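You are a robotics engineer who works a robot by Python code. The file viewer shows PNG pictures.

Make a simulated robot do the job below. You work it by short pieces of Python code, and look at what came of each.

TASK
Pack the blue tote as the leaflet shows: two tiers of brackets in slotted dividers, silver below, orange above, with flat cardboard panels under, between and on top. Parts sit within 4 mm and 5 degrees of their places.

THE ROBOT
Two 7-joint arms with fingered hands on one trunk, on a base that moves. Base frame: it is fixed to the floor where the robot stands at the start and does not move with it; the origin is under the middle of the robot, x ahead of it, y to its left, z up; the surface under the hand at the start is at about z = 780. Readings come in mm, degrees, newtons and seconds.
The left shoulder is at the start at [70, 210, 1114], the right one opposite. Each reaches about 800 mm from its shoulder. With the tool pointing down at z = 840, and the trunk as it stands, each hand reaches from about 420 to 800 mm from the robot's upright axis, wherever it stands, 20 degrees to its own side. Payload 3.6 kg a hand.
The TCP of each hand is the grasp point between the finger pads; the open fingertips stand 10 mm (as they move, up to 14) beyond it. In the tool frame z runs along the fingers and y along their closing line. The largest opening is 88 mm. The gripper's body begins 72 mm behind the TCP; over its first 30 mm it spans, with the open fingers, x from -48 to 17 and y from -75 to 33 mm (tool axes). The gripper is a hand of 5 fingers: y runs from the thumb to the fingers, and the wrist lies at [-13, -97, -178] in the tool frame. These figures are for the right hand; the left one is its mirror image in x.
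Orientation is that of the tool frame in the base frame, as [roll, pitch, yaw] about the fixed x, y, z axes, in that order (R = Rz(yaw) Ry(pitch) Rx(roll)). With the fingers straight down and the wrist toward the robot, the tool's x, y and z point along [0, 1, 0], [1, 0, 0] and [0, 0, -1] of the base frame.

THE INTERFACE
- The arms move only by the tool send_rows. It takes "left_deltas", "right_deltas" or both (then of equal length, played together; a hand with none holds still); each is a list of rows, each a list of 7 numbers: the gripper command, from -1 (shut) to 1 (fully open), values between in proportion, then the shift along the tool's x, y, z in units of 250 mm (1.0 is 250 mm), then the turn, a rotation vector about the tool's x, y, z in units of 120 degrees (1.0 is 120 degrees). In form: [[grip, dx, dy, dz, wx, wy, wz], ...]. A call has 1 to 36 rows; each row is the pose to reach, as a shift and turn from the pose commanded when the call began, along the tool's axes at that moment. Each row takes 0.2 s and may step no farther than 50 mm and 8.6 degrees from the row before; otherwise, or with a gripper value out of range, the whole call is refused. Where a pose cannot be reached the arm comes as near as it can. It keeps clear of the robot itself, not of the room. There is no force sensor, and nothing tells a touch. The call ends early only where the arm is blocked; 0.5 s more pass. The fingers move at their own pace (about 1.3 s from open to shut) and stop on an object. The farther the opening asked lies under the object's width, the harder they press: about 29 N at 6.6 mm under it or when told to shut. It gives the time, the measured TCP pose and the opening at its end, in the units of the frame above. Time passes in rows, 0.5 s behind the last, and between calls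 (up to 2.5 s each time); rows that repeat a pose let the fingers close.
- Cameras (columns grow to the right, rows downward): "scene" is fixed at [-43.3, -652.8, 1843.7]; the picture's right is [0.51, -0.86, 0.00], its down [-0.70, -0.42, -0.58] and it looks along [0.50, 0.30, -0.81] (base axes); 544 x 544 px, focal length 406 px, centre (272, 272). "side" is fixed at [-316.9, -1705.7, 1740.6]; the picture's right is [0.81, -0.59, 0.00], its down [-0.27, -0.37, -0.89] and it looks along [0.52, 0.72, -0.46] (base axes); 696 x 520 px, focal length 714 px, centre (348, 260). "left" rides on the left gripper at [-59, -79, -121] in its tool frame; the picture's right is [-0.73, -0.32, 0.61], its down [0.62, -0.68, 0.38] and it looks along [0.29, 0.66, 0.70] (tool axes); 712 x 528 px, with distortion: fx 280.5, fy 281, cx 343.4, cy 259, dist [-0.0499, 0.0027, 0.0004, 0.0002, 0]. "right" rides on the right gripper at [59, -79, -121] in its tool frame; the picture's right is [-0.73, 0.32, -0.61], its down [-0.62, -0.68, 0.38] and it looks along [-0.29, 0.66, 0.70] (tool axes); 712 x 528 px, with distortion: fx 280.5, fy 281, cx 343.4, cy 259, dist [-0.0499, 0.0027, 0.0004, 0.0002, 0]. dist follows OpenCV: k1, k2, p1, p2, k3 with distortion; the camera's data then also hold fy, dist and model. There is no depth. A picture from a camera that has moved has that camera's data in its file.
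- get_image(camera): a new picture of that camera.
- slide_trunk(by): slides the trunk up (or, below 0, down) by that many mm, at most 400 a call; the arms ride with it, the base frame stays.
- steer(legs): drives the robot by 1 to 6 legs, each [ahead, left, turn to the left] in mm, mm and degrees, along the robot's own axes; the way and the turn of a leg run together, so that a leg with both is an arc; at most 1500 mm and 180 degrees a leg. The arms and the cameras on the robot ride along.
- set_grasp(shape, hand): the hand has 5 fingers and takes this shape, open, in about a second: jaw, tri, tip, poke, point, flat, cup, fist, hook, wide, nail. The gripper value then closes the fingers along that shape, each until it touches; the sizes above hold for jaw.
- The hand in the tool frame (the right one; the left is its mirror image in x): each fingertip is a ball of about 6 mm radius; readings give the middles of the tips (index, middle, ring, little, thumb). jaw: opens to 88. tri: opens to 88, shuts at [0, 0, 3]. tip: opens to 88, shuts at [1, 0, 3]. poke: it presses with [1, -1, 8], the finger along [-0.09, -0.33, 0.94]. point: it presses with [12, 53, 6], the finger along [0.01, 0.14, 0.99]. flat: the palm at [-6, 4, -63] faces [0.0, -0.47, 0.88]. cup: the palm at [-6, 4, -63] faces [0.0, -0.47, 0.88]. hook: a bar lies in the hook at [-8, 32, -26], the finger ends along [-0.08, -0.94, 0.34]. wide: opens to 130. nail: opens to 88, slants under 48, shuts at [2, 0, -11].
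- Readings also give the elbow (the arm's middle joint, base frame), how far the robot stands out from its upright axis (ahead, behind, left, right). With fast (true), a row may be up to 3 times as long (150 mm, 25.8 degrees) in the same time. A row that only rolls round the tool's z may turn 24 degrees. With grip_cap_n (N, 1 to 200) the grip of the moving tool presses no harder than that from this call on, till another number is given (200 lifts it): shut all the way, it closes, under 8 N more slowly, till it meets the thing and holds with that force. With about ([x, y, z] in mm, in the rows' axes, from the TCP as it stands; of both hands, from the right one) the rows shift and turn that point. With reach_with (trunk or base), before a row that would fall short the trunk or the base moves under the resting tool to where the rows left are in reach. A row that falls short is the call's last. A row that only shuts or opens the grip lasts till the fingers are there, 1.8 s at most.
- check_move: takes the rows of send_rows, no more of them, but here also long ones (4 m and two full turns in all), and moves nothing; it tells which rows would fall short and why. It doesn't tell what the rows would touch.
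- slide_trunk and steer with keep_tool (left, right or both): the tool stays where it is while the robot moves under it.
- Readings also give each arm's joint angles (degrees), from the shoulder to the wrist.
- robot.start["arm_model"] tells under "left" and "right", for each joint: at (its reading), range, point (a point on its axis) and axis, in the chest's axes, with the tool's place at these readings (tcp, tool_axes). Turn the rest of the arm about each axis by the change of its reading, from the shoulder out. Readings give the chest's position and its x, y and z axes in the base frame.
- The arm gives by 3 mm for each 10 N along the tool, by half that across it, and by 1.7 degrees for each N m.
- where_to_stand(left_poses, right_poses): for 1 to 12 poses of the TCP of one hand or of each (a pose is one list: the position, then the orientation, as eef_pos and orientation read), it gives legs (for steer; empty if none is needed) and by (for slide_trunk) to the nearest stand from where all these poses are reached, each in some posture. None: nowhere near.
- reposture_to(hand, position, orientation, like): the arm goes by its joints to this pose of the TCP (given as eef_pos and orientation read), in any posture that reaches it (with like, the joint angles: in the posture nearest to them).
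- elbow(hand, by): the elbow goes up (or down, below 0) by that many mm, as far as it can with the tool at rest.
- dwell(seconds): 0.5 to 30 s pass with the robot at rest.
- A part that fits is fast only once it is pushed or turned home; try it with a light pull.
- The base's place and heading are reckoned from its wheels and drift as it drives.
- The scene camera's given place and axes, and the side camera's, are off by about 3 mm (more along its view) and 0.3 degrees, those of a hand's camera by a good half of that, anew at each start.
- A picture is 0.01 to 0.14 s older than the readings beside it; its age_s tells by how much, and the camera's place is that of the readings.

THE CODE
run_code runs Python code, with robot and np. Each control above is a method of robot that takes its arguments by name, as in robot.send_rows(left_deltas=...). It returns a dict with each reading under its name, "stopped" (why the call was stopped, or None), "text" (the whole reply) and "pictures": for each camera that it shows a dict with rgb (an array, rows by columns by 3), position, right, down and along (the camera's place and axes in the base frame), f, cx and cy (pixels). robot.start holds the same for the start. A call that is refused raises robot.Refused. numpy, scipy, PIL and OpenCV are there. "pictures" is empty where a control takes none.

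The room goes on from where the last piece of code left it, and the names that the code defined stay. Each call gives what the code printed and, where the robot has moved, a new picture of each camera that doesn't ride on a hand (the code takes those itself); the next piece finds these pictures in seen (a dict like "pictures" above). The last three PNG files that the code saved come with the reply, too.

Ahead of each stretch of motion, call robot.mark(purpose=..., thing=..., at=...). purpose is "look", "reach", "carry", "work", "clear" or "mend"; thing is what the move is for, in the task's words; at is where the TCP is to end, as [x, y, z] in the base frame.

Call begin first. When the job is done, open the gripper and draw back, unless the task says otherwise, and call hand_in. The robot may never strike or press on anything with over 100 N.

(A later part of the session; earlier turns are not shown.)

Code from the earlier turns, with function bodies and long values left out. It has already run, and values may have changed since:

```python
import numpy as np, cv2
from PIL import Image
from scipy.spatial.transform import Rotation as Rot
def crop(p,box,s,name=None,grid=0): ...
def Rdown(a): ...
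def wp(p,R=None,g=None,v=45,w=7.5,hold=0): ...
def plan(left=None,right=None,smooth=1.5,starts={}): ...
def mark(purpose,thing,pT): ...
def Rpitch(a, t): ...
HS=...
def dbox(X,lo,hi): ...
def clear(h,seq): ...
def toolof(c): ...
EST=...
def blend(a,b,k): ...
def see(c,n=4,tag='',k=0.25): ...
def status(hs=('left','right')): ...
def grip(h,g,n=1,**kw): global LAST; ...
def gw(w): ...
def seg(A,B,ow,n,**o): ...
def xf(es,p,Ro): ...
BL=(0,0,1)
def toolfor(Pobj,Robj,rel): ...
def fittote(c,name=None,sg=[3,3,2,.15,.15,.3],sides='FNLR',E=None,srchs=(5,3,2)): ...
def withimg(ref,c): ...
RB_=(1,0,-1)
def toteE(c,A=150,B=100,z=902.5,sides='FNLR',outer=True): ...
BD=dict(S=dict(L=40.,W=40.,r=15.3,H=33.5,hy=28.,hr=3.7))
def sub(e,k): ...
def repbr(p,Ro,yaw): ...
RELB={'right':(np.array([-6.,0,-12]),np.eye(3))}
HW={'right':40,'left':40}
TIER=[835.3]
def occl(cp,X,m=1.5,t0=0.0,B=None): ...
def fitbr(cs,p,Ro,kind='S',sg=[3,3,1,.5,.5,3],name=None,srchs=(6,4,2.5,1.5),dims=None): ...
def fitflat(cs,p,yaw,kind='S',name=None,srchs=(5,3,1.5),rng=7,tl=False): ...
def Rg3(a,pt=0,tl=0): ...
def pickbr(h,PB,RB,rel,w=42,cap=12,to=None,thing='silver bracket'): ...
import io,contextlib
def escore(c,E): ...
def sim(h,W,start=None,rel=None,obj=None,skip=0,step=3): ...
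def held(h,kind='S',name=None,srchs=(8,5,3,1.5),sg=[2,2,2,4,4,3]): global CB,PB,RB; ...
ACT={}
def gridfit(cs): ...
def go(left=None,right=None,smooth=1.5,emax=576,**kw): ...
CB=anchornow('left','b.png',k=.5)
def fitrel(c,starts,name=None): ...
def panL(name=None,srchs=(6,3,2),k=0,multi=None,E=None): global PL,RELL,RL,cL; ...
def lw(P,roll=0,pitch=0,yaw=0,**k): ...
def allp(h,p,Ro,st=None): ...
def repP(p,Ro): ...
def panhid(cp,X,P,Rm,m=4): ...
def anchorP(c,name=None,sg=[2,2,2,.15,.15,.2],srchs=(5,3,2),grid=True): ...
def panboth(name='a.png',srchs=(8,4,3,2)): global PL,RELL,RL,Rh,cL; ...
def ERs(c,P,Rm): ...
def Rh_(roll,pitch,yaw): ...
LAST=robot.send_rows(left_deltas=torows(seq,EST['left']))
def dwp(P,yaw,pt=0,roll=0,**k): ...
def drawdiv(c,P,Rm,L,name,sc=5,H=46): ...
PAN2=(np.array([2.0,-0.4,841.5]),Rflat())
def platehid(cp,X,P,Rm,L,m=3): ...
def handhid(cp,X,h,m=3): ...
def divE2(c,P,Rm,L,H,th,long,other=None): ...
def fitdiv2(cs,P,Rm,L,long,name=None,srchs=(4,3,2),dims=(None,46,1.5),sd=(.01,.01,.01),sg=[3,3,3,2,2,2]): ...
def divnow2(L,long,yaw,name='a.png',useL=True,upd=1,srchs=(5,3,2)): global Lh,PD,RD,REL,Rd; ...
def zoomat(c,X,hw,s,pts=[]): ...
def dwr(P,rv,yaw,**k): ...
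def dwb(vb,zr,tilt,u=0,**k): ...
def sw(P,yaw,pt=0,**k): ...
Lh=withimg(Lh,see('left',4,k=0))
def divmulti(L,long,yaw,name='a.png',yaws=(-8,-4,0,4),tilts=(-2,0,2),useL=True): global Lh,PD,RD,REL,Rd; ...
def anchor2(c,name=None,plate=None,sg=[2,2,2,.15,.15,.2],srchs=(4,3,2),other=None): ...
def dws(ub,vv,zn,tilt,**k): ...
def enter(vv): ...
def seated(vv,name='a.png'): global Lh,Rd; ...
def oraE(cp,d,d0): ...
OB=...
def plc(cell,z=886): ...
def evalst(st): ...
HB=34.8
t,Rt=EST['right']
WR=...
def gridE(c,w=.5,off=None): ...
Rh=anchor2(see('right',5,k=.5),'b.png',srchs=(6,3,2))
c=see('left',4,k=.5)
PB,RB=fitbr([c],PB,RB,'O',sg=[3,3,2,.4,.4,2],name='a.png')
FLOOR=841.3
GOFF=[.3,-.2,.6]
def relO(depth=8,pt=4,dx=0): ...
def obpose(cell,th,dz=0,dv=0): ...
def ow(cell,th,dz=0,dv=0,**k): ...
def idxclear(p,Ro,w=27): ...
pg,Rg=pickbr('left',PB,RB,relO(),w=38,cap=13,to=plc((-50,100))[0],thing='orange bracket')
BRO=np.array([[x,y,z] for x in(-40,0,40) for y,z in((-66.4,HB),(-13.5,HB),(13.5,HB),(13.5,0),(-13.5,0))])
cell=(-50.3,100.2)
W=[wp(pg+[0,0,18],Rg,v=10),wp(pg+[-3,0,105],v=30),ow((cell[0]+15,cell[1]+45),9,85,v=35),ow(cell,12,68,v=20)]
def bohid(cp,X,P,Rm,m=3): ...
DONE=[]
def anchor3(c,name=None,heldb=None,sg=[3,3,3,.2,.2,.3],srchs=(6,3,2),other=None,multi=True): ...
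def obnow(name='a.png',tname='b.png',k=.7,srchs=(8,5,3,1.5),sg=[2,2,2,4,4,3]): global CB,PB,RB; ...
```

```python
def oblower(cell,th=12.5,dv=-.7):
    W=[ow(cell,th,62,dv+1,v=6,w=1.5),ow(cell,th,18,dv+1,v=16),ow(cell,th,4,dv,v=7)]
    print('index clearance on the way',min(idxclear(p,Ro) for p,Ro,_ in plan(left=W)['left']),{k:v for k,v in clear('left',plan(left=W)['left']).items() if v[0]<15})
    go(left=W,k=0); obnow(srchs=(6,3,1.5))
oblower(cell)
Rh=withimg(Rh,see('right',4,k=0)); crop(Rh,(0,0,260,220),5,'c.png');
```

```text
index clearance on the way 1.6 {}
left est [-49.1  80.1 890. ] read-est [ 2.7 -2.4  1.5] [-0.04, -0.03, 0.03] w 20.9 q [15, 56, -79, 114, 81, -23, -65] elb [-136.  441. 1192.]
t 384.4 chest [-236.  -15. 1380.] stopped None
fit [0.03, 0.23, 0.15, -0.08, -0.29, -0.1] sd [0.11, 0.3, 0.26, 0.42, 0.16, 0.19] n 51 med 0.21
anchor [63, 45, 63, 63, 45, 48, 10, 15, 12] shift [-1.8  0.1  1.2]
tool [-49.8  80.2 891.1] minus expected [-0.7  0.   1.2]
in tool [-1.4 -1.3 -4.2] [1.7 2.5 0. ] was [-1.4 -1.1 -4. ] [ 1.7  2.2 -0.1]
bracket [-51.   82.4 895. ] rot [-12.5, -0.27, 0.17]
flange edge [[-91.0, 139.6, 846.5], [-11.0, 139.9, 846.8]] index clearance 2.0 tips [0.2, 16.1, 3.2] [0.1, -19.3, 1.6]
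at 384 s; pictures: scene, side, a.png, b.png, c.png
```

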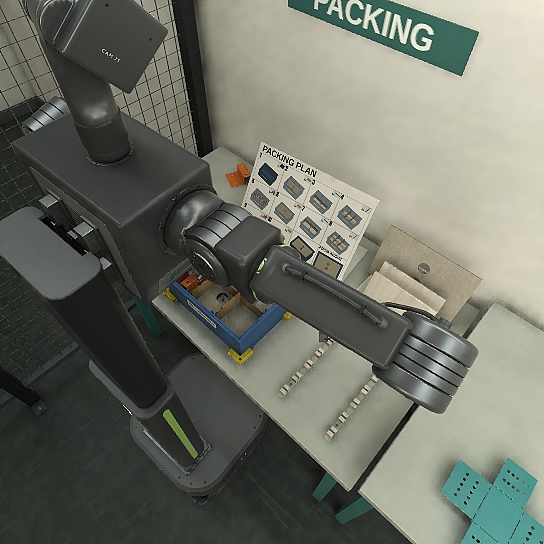

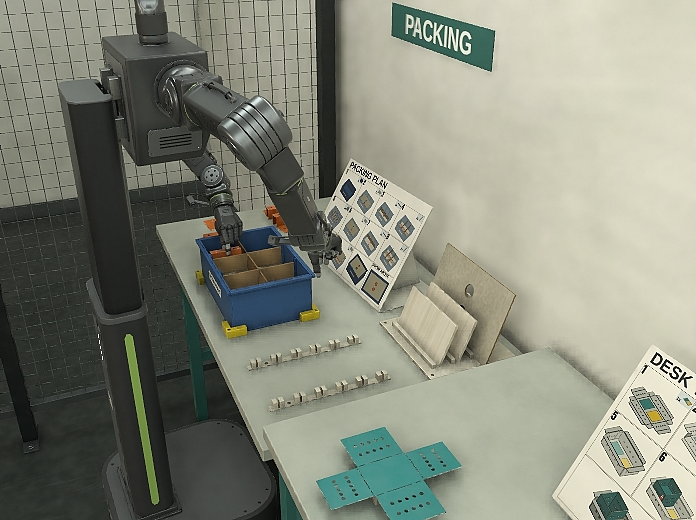

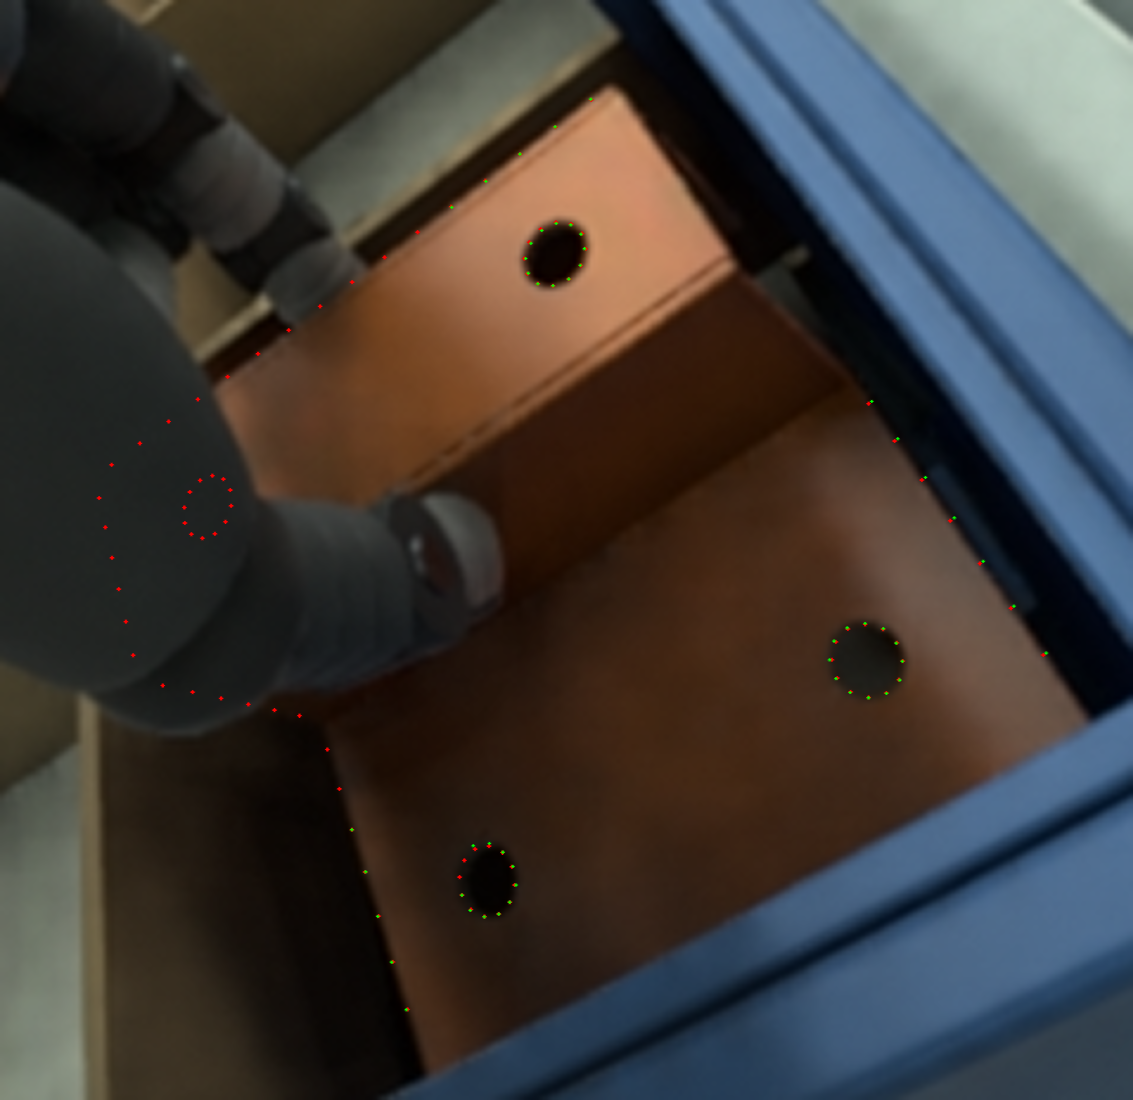

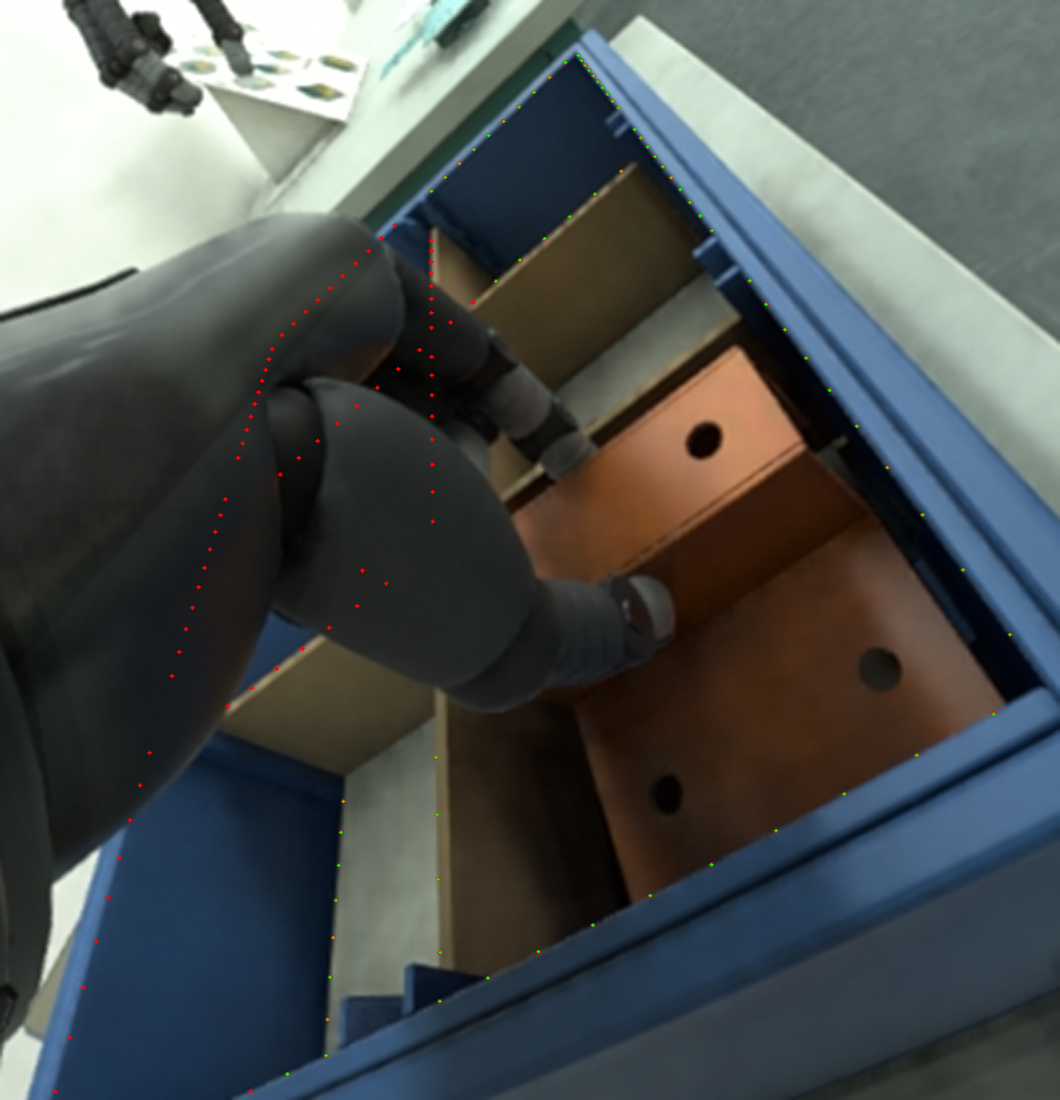

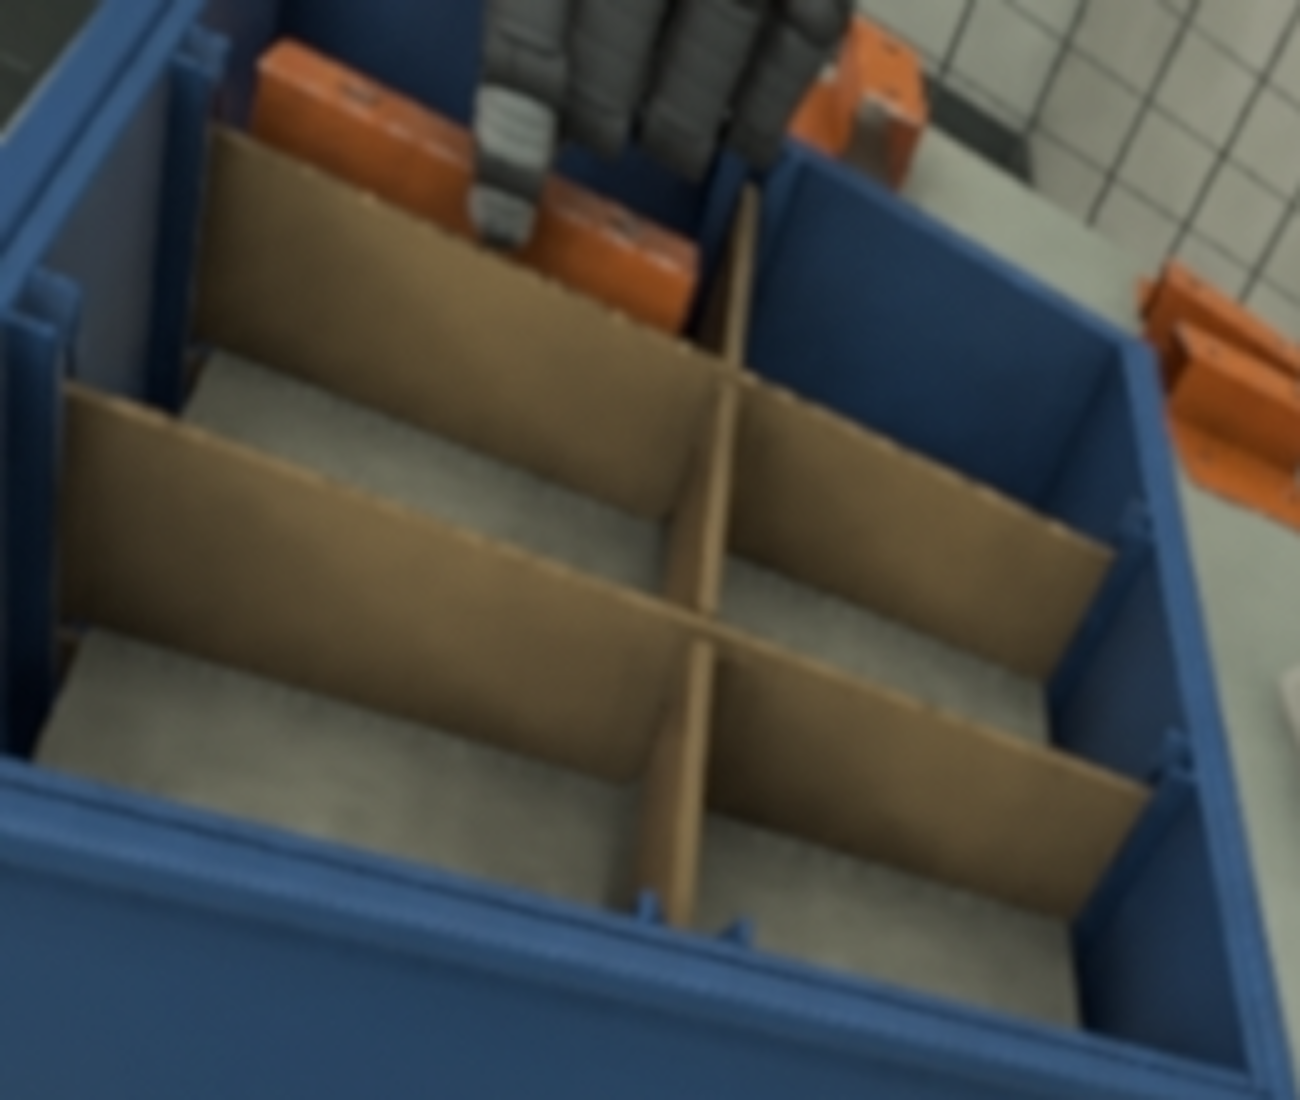

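```python
def obset(cell,th=13.3,dv=-.5,w=31.5):
    w1=ow(cell,th,.2,dv,v=3,w=1); go(left=[w1],k=0,quiet=True)
    p0,R0=EST['left']; mark('clear','orange bracket',p0+[0,0,70])
    go(left=[wp(p0-1.8*R0[:,1],R0,g=gw(w),v=2,hold=1)],k=0,quiet=True)
obset(cell)
c=see('left',4,k=0); Rh=withimg(Rh,see('right',4,k=0)); print(LAST['left_fingertips'])
Image.fromarray(np.hstack([crop(c,(280,170,600,500),3),crop(Rh,(0,0,192,198),5)])).save('c.png')
```

```text
[[0.8, 21.1, 4.2], [7.1, -4.2, -40.0], [21.0, -6.2, -47.0], [30.2, -8.1, -52.5], [0.1, -22.8, 1.9]]
at 388 s; pictures: scene, side, c.png
```

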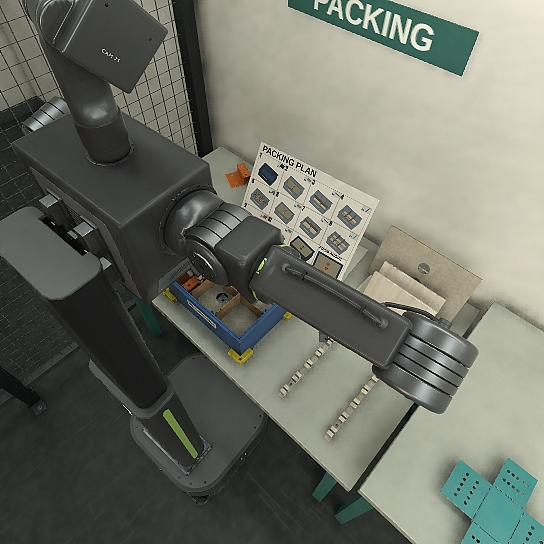

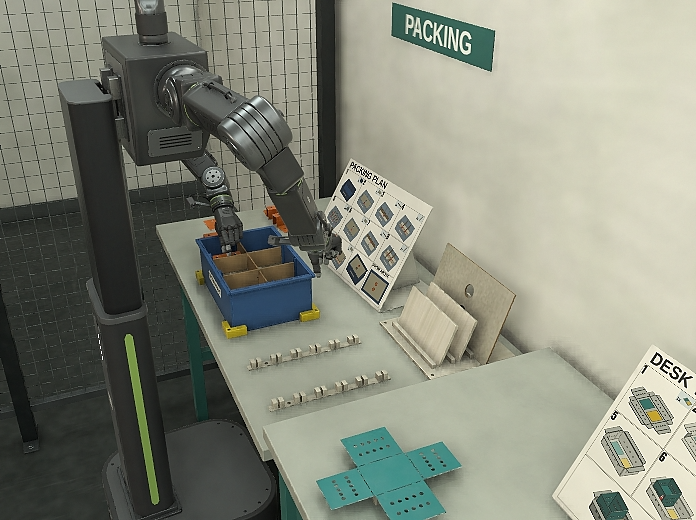

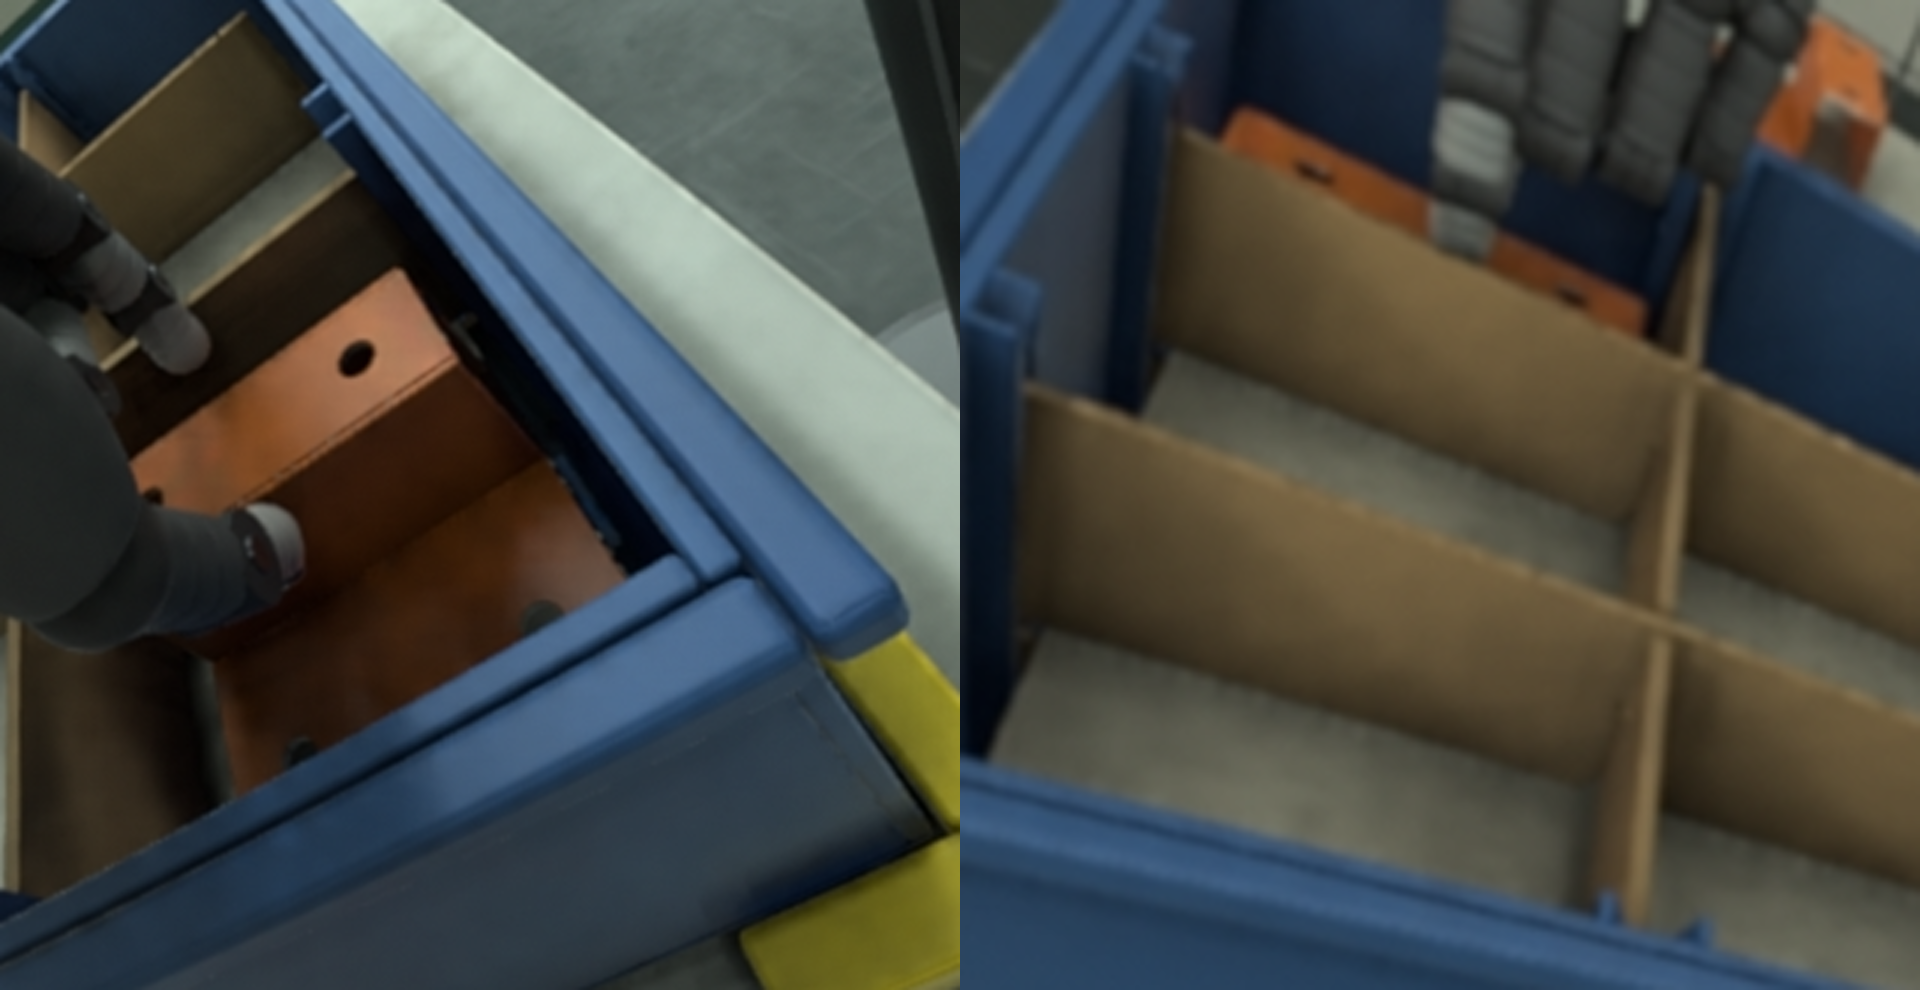

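```python
def obflat(cell,name='a.png',tname=None,k=.5,useR=True):
    global CB,PB,RB,Rh
    P0=np.array([cell[0],cell[1]-26.5,FLOOR+HB]); e=EST['left']
    CB=anchor3(see('left',4,k=0),tname,(P0,Rdown(-90))); t,Rt=toolof(CB); ACT['left']=(t,Rt); EST['left']=blend(e,(t,Rt),k)
    PB,RB=fitflat([CB],P0,-90,'O',name=name,rng=5,tl=True); ctr=PB+RB@[0,-26.5,HB]
    print('CENTRE',np.round(ctr,1),'yaw',round(np.degrees(np.arctan2(RB[1,1],RB[0,1]))+90,2))
    if useR:
        Rh=withimg(Rh,see('right',5,k=0))
        try:
            P2_,R2_=fitflat([Rh],PB,-90,'O',name='c.png',rng=0,srchs=(3,2)); print('right cam',np.round(P2_+R2_@[0,-26.5,HB],1))
        except Exception as ex: print('right cam',ex)
    return ctr
obflat(cell,tname='b.png')
```

```text
anchor [68, 50, 68, 68, 50, 68, 50, 68, 68] shift [-0.3  0.6  0.2]
fit [-0.4, 1.61, -0.11, 1.07] sd [0.13, 0.16, 0.17, 0.19] n 33 med 0.18
CENTRE [-49.7 106.8 842.4] yaw -0.11
fit [-0.24, -1.18, 0.1] sd [0.14, 0.31, 0.65] n 20 med 0.16
right cam [-50.  105.6 842.4]
at 388 s; pictures: b.png, a.png, c.png
```

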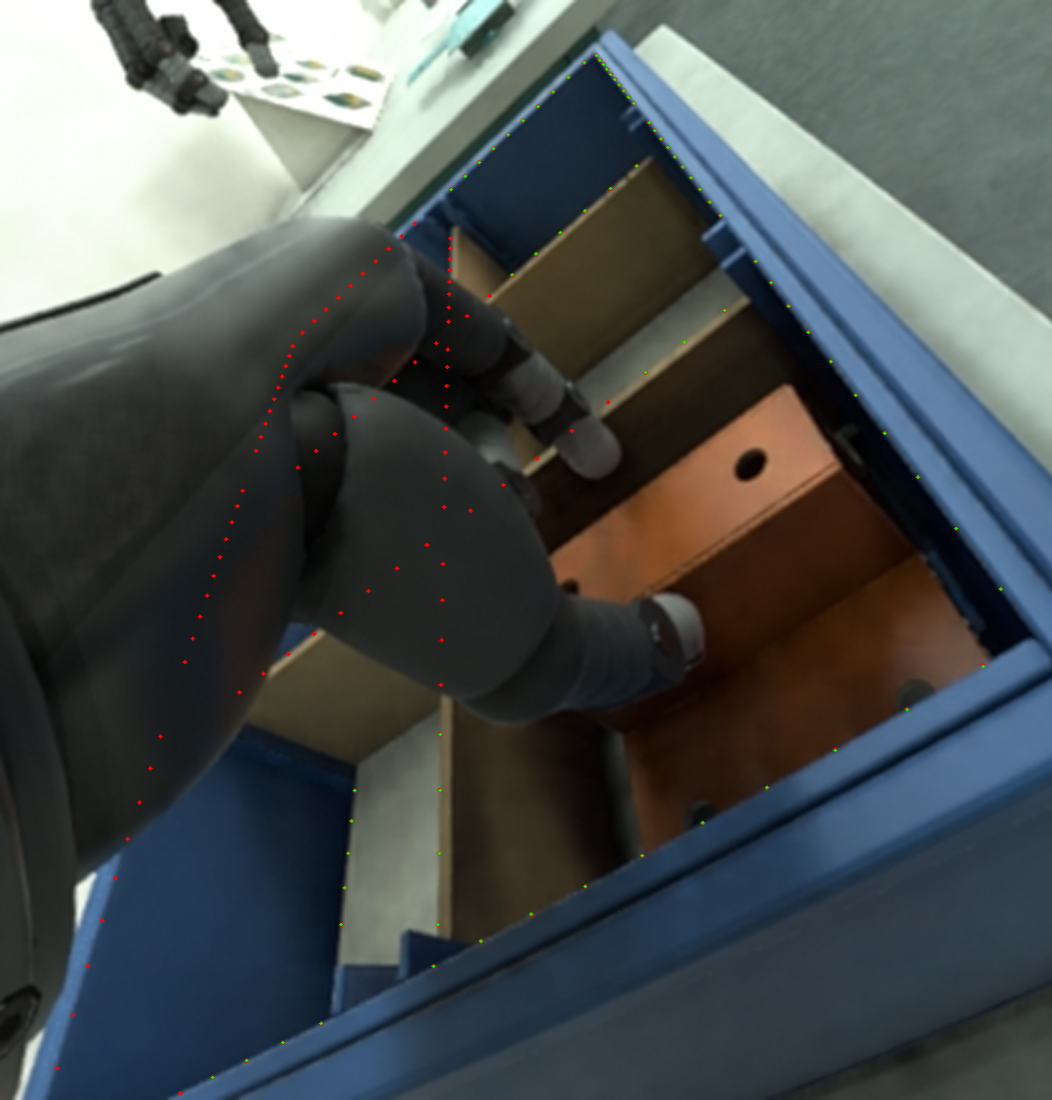

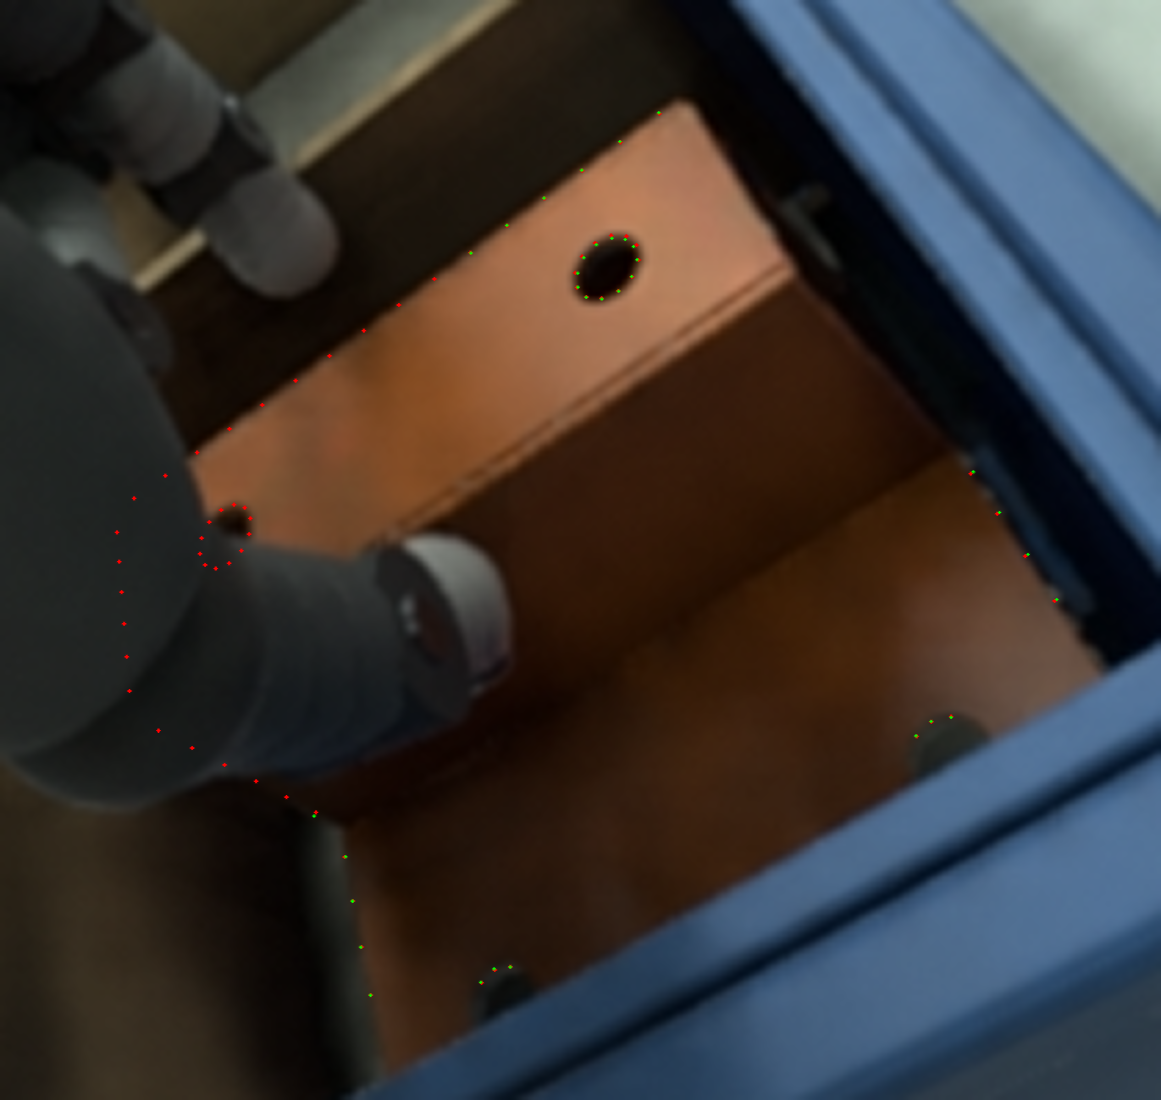

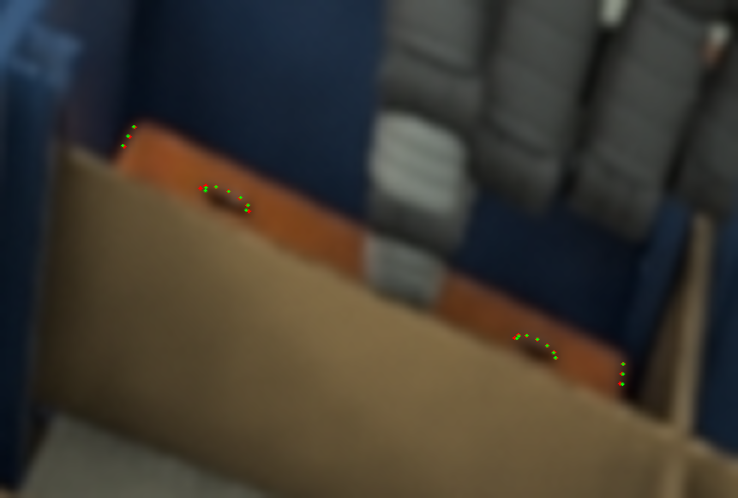

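```python
import inspect
print(BD['O'],HB,FLOOR)
status()
print(LAST['left_fingertips'])
print(RELB)
ctr=obflat((-50.3,100.2))
```

```text
{'L': 40.0, 'W': 66.4, 'r': 13.5, 'H': 33.7, 'hy': 40.4, 'hr': 3.6, 'hx': 25.0} 34.8 841.3
left est [-49.1  82.9 886.4] read-est [ 3.  -2.5  0.6] [-0.04, -0.11, -0.02] w 31.6 q [15, 56, -79, 113, 86, -23, -70] elb [-134.  441. 1192.]
right est [  70.7 -302.5 1000.6] read-est [-0.5 -3.   0.6] [-0.06, 0.06, -0.19] w 28.2 q [2, 97, -61, 123, 42, 11, 10] elb [-129. -529. 1392.]
t 387.5 chest [-236.  -15. 1380.] stopped None
[[0.8, 21.1, 4.2], [7.1, -4.2, -40.0], [21.0, -6.2, -47.0], [30.2, -8.1, -52.5], [0.1, -22.8, 1.9]]
{'right': (array([ -4.4,  -1.5, -11.4]), array([[ 1. ,  0. , -0.1],
       [-0. ,  1. , -0. ],
       [ 0.1,  0. ,  1. ]])), 'left': (array([-1.4, -1.3, -4.2]), array([[ 1., -0.,  0.],
       [ 0.,  1., -0.],
       [-0.,  0.,  1.]]))}
anchor [68, 49, 68, 68, 49, 68, 49, 68, 68] shift [-0.2  0.3  0.1]
fit [-0.45, 1.6, -0.19, 1.1] sd [0.12, 0.16, 0.16, 0.19] n 33 med 0.16
CENTRE [-49.7 106.8 842.4] yaw -0.19
fit [-0.15, -1.19, 0.18] sd [0.14, 0.3, 0.63] n 20 med 0.12
right cam [-50.  105.6 842.4]
at 388 s; pictures: a.png, c.png
```

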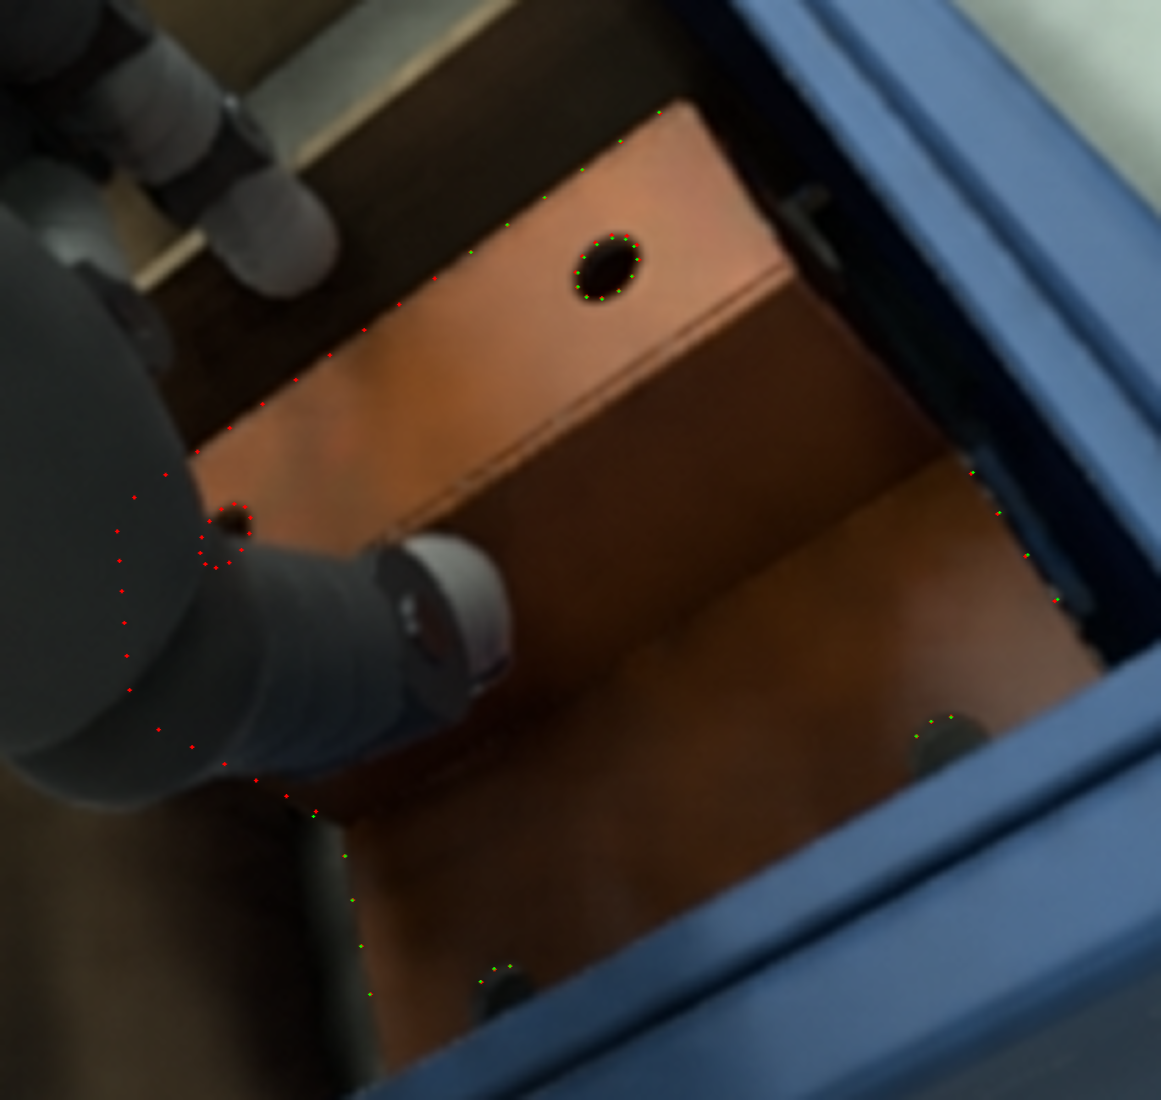

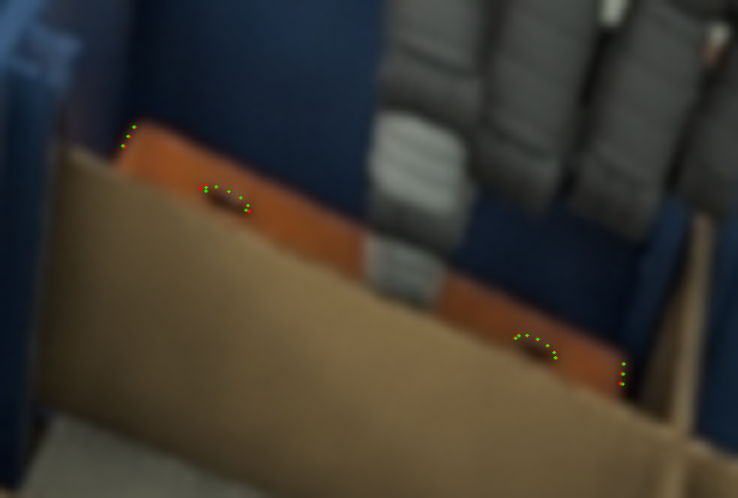

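```python
for cell in [(50,100.2),(-50.3,0),(-50.3,-99.7)]:
    print(cell)
    for th in (10,13,16,19,22,25,28):
        print(th,[idxclear(*toolfor(*obpose(cell,th,0,dv),RELB['left'])) for dv in (2,0,-2,-4,-6,-8)],{k:v[0] for k,v in clear('left',[(*toolfor(*obpose(cell,th,0,-3),RELB['left']),0)]).items() if v[0]<25})
```

```text
(50, 100.2)
10 [-0.6, -2.5, -4.4, -6.0, -6.5, -6.5] {'tote': 11}
13 [3.3, 1.4, -0.5, -2.4, -4.3, -6.2] {'tote': 14}
16 [7.0, 5.1, 3.1, 1.2, -0.6, -2.2] {'tote': 18}
19 [10.9, 9.0, 7.3, 5.5, 4.0, 2.5] {'tote': 21}
22 [15.2, 13.5, 11.8, 10.2, 8.7, 7.3] {'tote': 17}
25 [19.8, 18.1, 16.5, 15.0, 13.5, 12.2] {'tote': 14}
28 [24.5, 22.9, 21.3, 19.8, 18.3, 17.0] {'tote': 11}
(-50.3, 0)
10 [-0.2, -2.0, -3.9, -5.8, -6.5, -6.5] {}
13 [3.8, 1.9, -0.1, -1.9, -3.8, -5.8] {}
16 [7.5, 5.6, 3.6, 1.7, -0.1, -1.8] {}
19 [11.3, 9.5, 7.7, 6.0, 4.3, 2.9] {}
22 [15.6, 13.9, 12.2, 10.6, 9.1, 7.7] {}
25 [20.2, 18.5, 16.9, 15.3, 13.9, 12.5] {}
28 [24.9, 23.3, 21.7, 20.2, 18.7, 17.3] {}
(-50.3, -99.7)
10 [-0.6, -2.6, -4.6, -6.5, -6.5, -6.5] {'tote': -5}
13 [2.9, 0.9, -1.1, -3.1, -5.1, -6.5] {'tote': -3}
16 [6.1, 4.1, 2.1, 0.1, -1.9, -3.9] {'tote': 0}
19 [10.0, 8.1, 6.1, 4.2, 2.2, 0.2] {'tote': 2}
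22 [14.0, 12.1, 10.1, 8.1, 6.1, 4.1] {'tote': 6}
25 [17.8, 15.8, 13.8, 11.8, 9.8, 7.8] {'tote': 9}
28 [21.5, 19.5, 17.6, 15.6, 13.7, 11.7] {'tote': 13}
at 388 s; pictures: none, as the robot has not moved
```

```python
print(HS,HW)
def thumbpose(u,v,z,pt,w):
    Ro=Rpitch(-90,pt); return np.array([u,v,z])-Ro@[0.1,-(w/2+7.0),2.1],Ro
for pt,w in [(20,31.6),(22,20),(24,20),(26,20),(28,20),(24,16),(28,16)]:
    for z in (872,873.5):
        p,Ro=thumbpose(-49.8,93.4,z,pt,w); ix=p+Ro@[.8,w/2+5.3,4.1]
        HW['left']=w
        p2,_=thumbpose(-49.8,101,z,pt,w)
        print(pt,w,z,np.round(p,1),'index',np.round(ix,1),idxclear(p,Ro,w),{k:v for k,v in clear('left',[(p,Ro,0),(p2,Ro,0)]).items() if v[0]<25})
t,Rt=ACT['left']; print('thumb now',t+Rt@LAST['left_fingertips'][4],'index',t+Rt@LAST['left_fingertips'][0]); print(EST['left'][0],t)
```

```text
[[   0.  -50.    1.    7.]
 [   0.  -45.  -25.   10.]
 [   0.  -35.  -60.   13.]
 [   5.   49.    2.    7.]
 [  -9.   50.    3.    7.]
 [ -23.   50.    0.    7.]
 [ -36.   48.  -16.    7.]
 [   8.   45.  -30.   10.]
 [ -38.   42.  -35.   10.]
 [   8.   20.  -62.   14.]
 [ -36.   20.  -62.   14.]
 [ -13.  -10.  -85.   22.]
 [ -13.  -48. -113.   34.]
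 [ -13.  -70. -143.   35.]
 [ -13.  -97. -178.   48.]
 [  59.  -79. -121.   20.]] {'right': 30, 'left': 36}
20 31.6 872 [-49.9  72.7 881.8] index [-49.1  51.5 885.1] -6.5 {'tote': (18, 1, 2)}
20 31.6 873.5 [-49.9  72.7 883.3] index [-49.1  51.5 886.6] -6.5 {'tote': (19, 1, 2)}
22 20 872 [-49.9  78.4 880.3] index [-49.1  62.7 882.2] 1.9 {'tote': (12, 1, 2)}
22 20 873.5 [-49.9  78.4 881.8] index [-49.1  62.7 883.7] 2.2 {'tote': (13, 1, 2)}
24 20 872 [-49.9  78.7 880.8] index [-49.1  63.1 883.3] 2.7 {'tote': (10, 1, 2)}
24 20 873.5 [-49.9  78.7 882.3] index [-49.1  63.1 884.8] 3.0 {'tote': (11, 1, 2)}
26 20 872 [-49.9  79.  881.3] index [-49.1  63.5 884.4] 3.5 {'tote': (8, 1, 2)}
26 20 873.5 [-49.9  79.  882.8] index [-49.1  63.5 885.9] 3.7 {'tote': (9, 1, 2)}
28 20 872 [-49.9  79.4 881.8] index [-49.1  63.9 885.4] 4.3 {'tote': (6, 1, 2)}
28 20 873.5 [-49.9  79.4 883.3] index [-49.1  63.9 886.9] 4.4 {'tote': (7, 1, 2)}
24 16 872 [-49.9  80.6 880. ] index [-49.1  66.7 881.7] 6.0 {'tote': (8, 1, 2)}
24 16 873.5 [-49.9  80.6 881.5] index [-49.1  66.7 883.2] 6.3 {'tote': (10, 1, 2)}
28 16 872 [-49.9  81.1 880.9] index [-49.1  67.5 883.5] 7.6 {'tote': (4, 1, 2)}
28 16 873.5 [-49.9  81.1 882.4] index [-49.1  67.5 885. ] 7.7 {'tote': (6, 1, 2)}
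thumb now [-49.2 104.8 878.8] index [-48.5  61.8 887.9]
[-49.2  83.1 886.5] [-49.2  83.3 886.5]
at 388 s; pictures: none, as the robot has not moved
```

```python
HW['left']=20
pa,Ra=thumbpose(-49.8,102.5,873,25,20); pb,Rb=thumbpose(-49.8,93.6,873,25,20)
mark('work','orange bracket',pb)
W=[wp(pa,Ra,g=gw(20),v=4,w=3),wp(pb,Rb,v=2.5)]
print(min(idxclear(p,Ro,(g+1)*44) for p,Ro,g in plan(left=W)['left']))
go(left=W,k=0,smooth=.7)
ctr=obflat((-50.3,100.2)); t,Rt=ACT['left']; print('thumb now',t+Rt@LAST['left_fingertips'][4],'index',t+Rt@LAST['left_fingertips'][0])
```

```text
2.5
left est [-49.9  79.1 882.1] read-est [ 1.8 -1.1  1.6] [0.2, 0.1, -0.51] w 17.3 q [4, 54, -68, 106, 116, -27, -106] elb [-166.  433. 1179.]
t 389.4 chest [-236.  -15. 1380.] stopped None
anchor [57, 45, 57, 50, 45, 50, 45, 56, 46] shift [0.6 0.1 0.7]
fit [0.45, 0.12, -1.77, 0.2] sd [0.28, 0.67, 0.9, 0.64] n 20 med 0.2
CENTRE [-50.4  98.3 841.5] yaw 1.23
fit [-0.72, -0.0, 0.13] sd [0.55, 2.67, 2.62] n 2 med 0.25
right cam [-50.6  98.3 841.5]
thumb now [-50.1  93.8 872.4] index [-50.6  63.3 885.4]
at 389 s; pictures: scene, side, a.png, c.png
```

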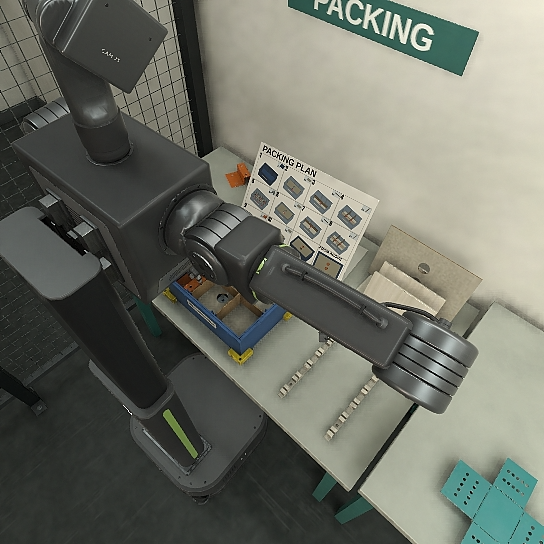

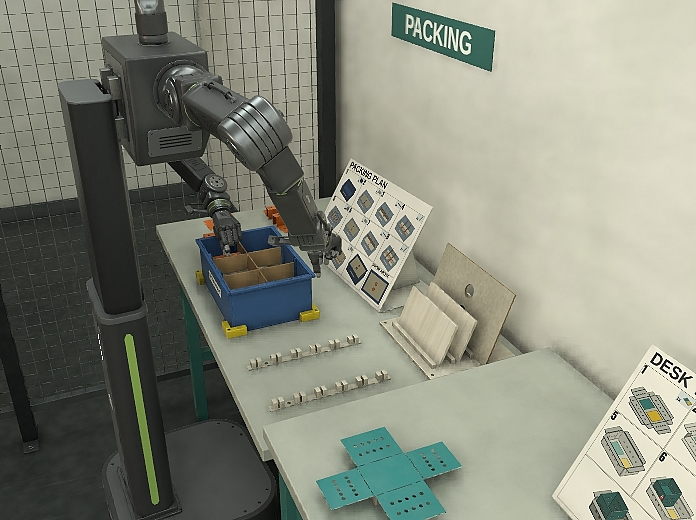

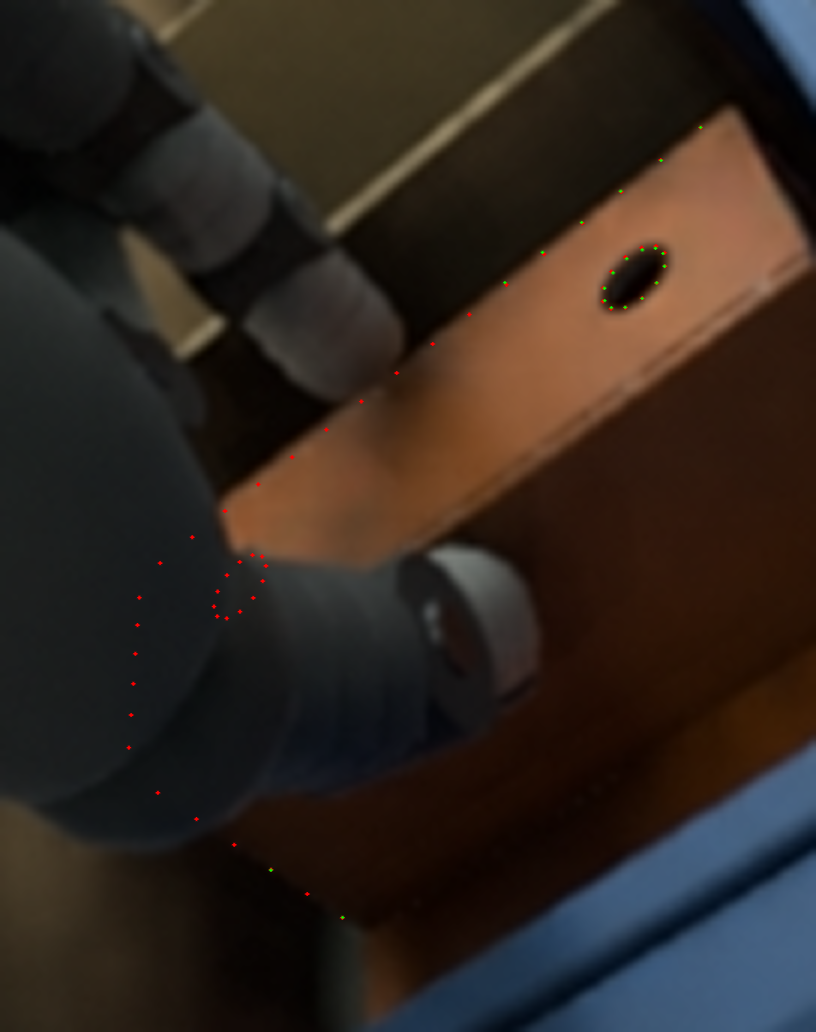

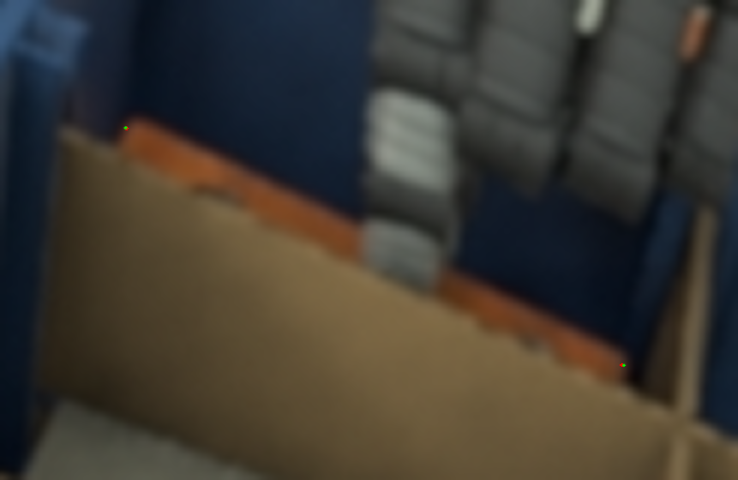

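```python
print(OB)
p0,R0=EST['left']; HW['left']=38
mark('clear','orange bracket',[-45,95,950])
W=[wp(p0+[0,3,16],R0,g=gw(20),v=10),wp([-45,95,950],Rpitch(-90,10),g=gw(38),v=30)]
sim('left',W); print(min(idxclear(p,Ro,(g+1)*44) for p,Ro,g in plan(left=W)['left']))
go(left=W,k=0)
ctr=obflat((-50.3,100.2),tname='b.png',useR=False)
```

```text
{'O1': (array([ 20.8, 234. , 815.3]), -102.2), 'O2': (array([ -5.5, 355. , 815.3]), -90.3), 'O3': (array([233. , 422. , 815.3]), 101.5), 'O4': (array([229. , 480.5, 815.3]), -95.7), 'O5': (array([ 62. , 505. , 815.3]), -1), 'O6': (array([427. , 368. , 815.3]), -27)}
6 rows; min margin 14 j 4 err 0.1 elbow v 466 435 end q [21, 65, -81, 129, 61, -27, -41]
  hand {'tote': (15, 0, 2)}
   every row is in reach
4.4
left est [-45.  95. 950.] read-est [ 3.5 -3.6  0.9] [-0.1, -0.2, -0.21] w 34.3 q [20, 64, -80, 129, 61, -28, -41] elb [-133.  463. 1230.]
t 391.3 chest [-236.  -15. 1381.] stopped None
anchor [99, 99, 99, 99, 99, 99, 99, 99, 99] shift [ 0.1 -1.9 -0.7]
fit [-0.94, 0.33, -0.73, 0.91] sd [0.09, 0.12, 0.09, 0.2] n 86 med 0.16
CENTRE [-49.9  98.5 842.2] yaw -0.73
at 391 s; pictures: scene, side, b.png, a.png
```

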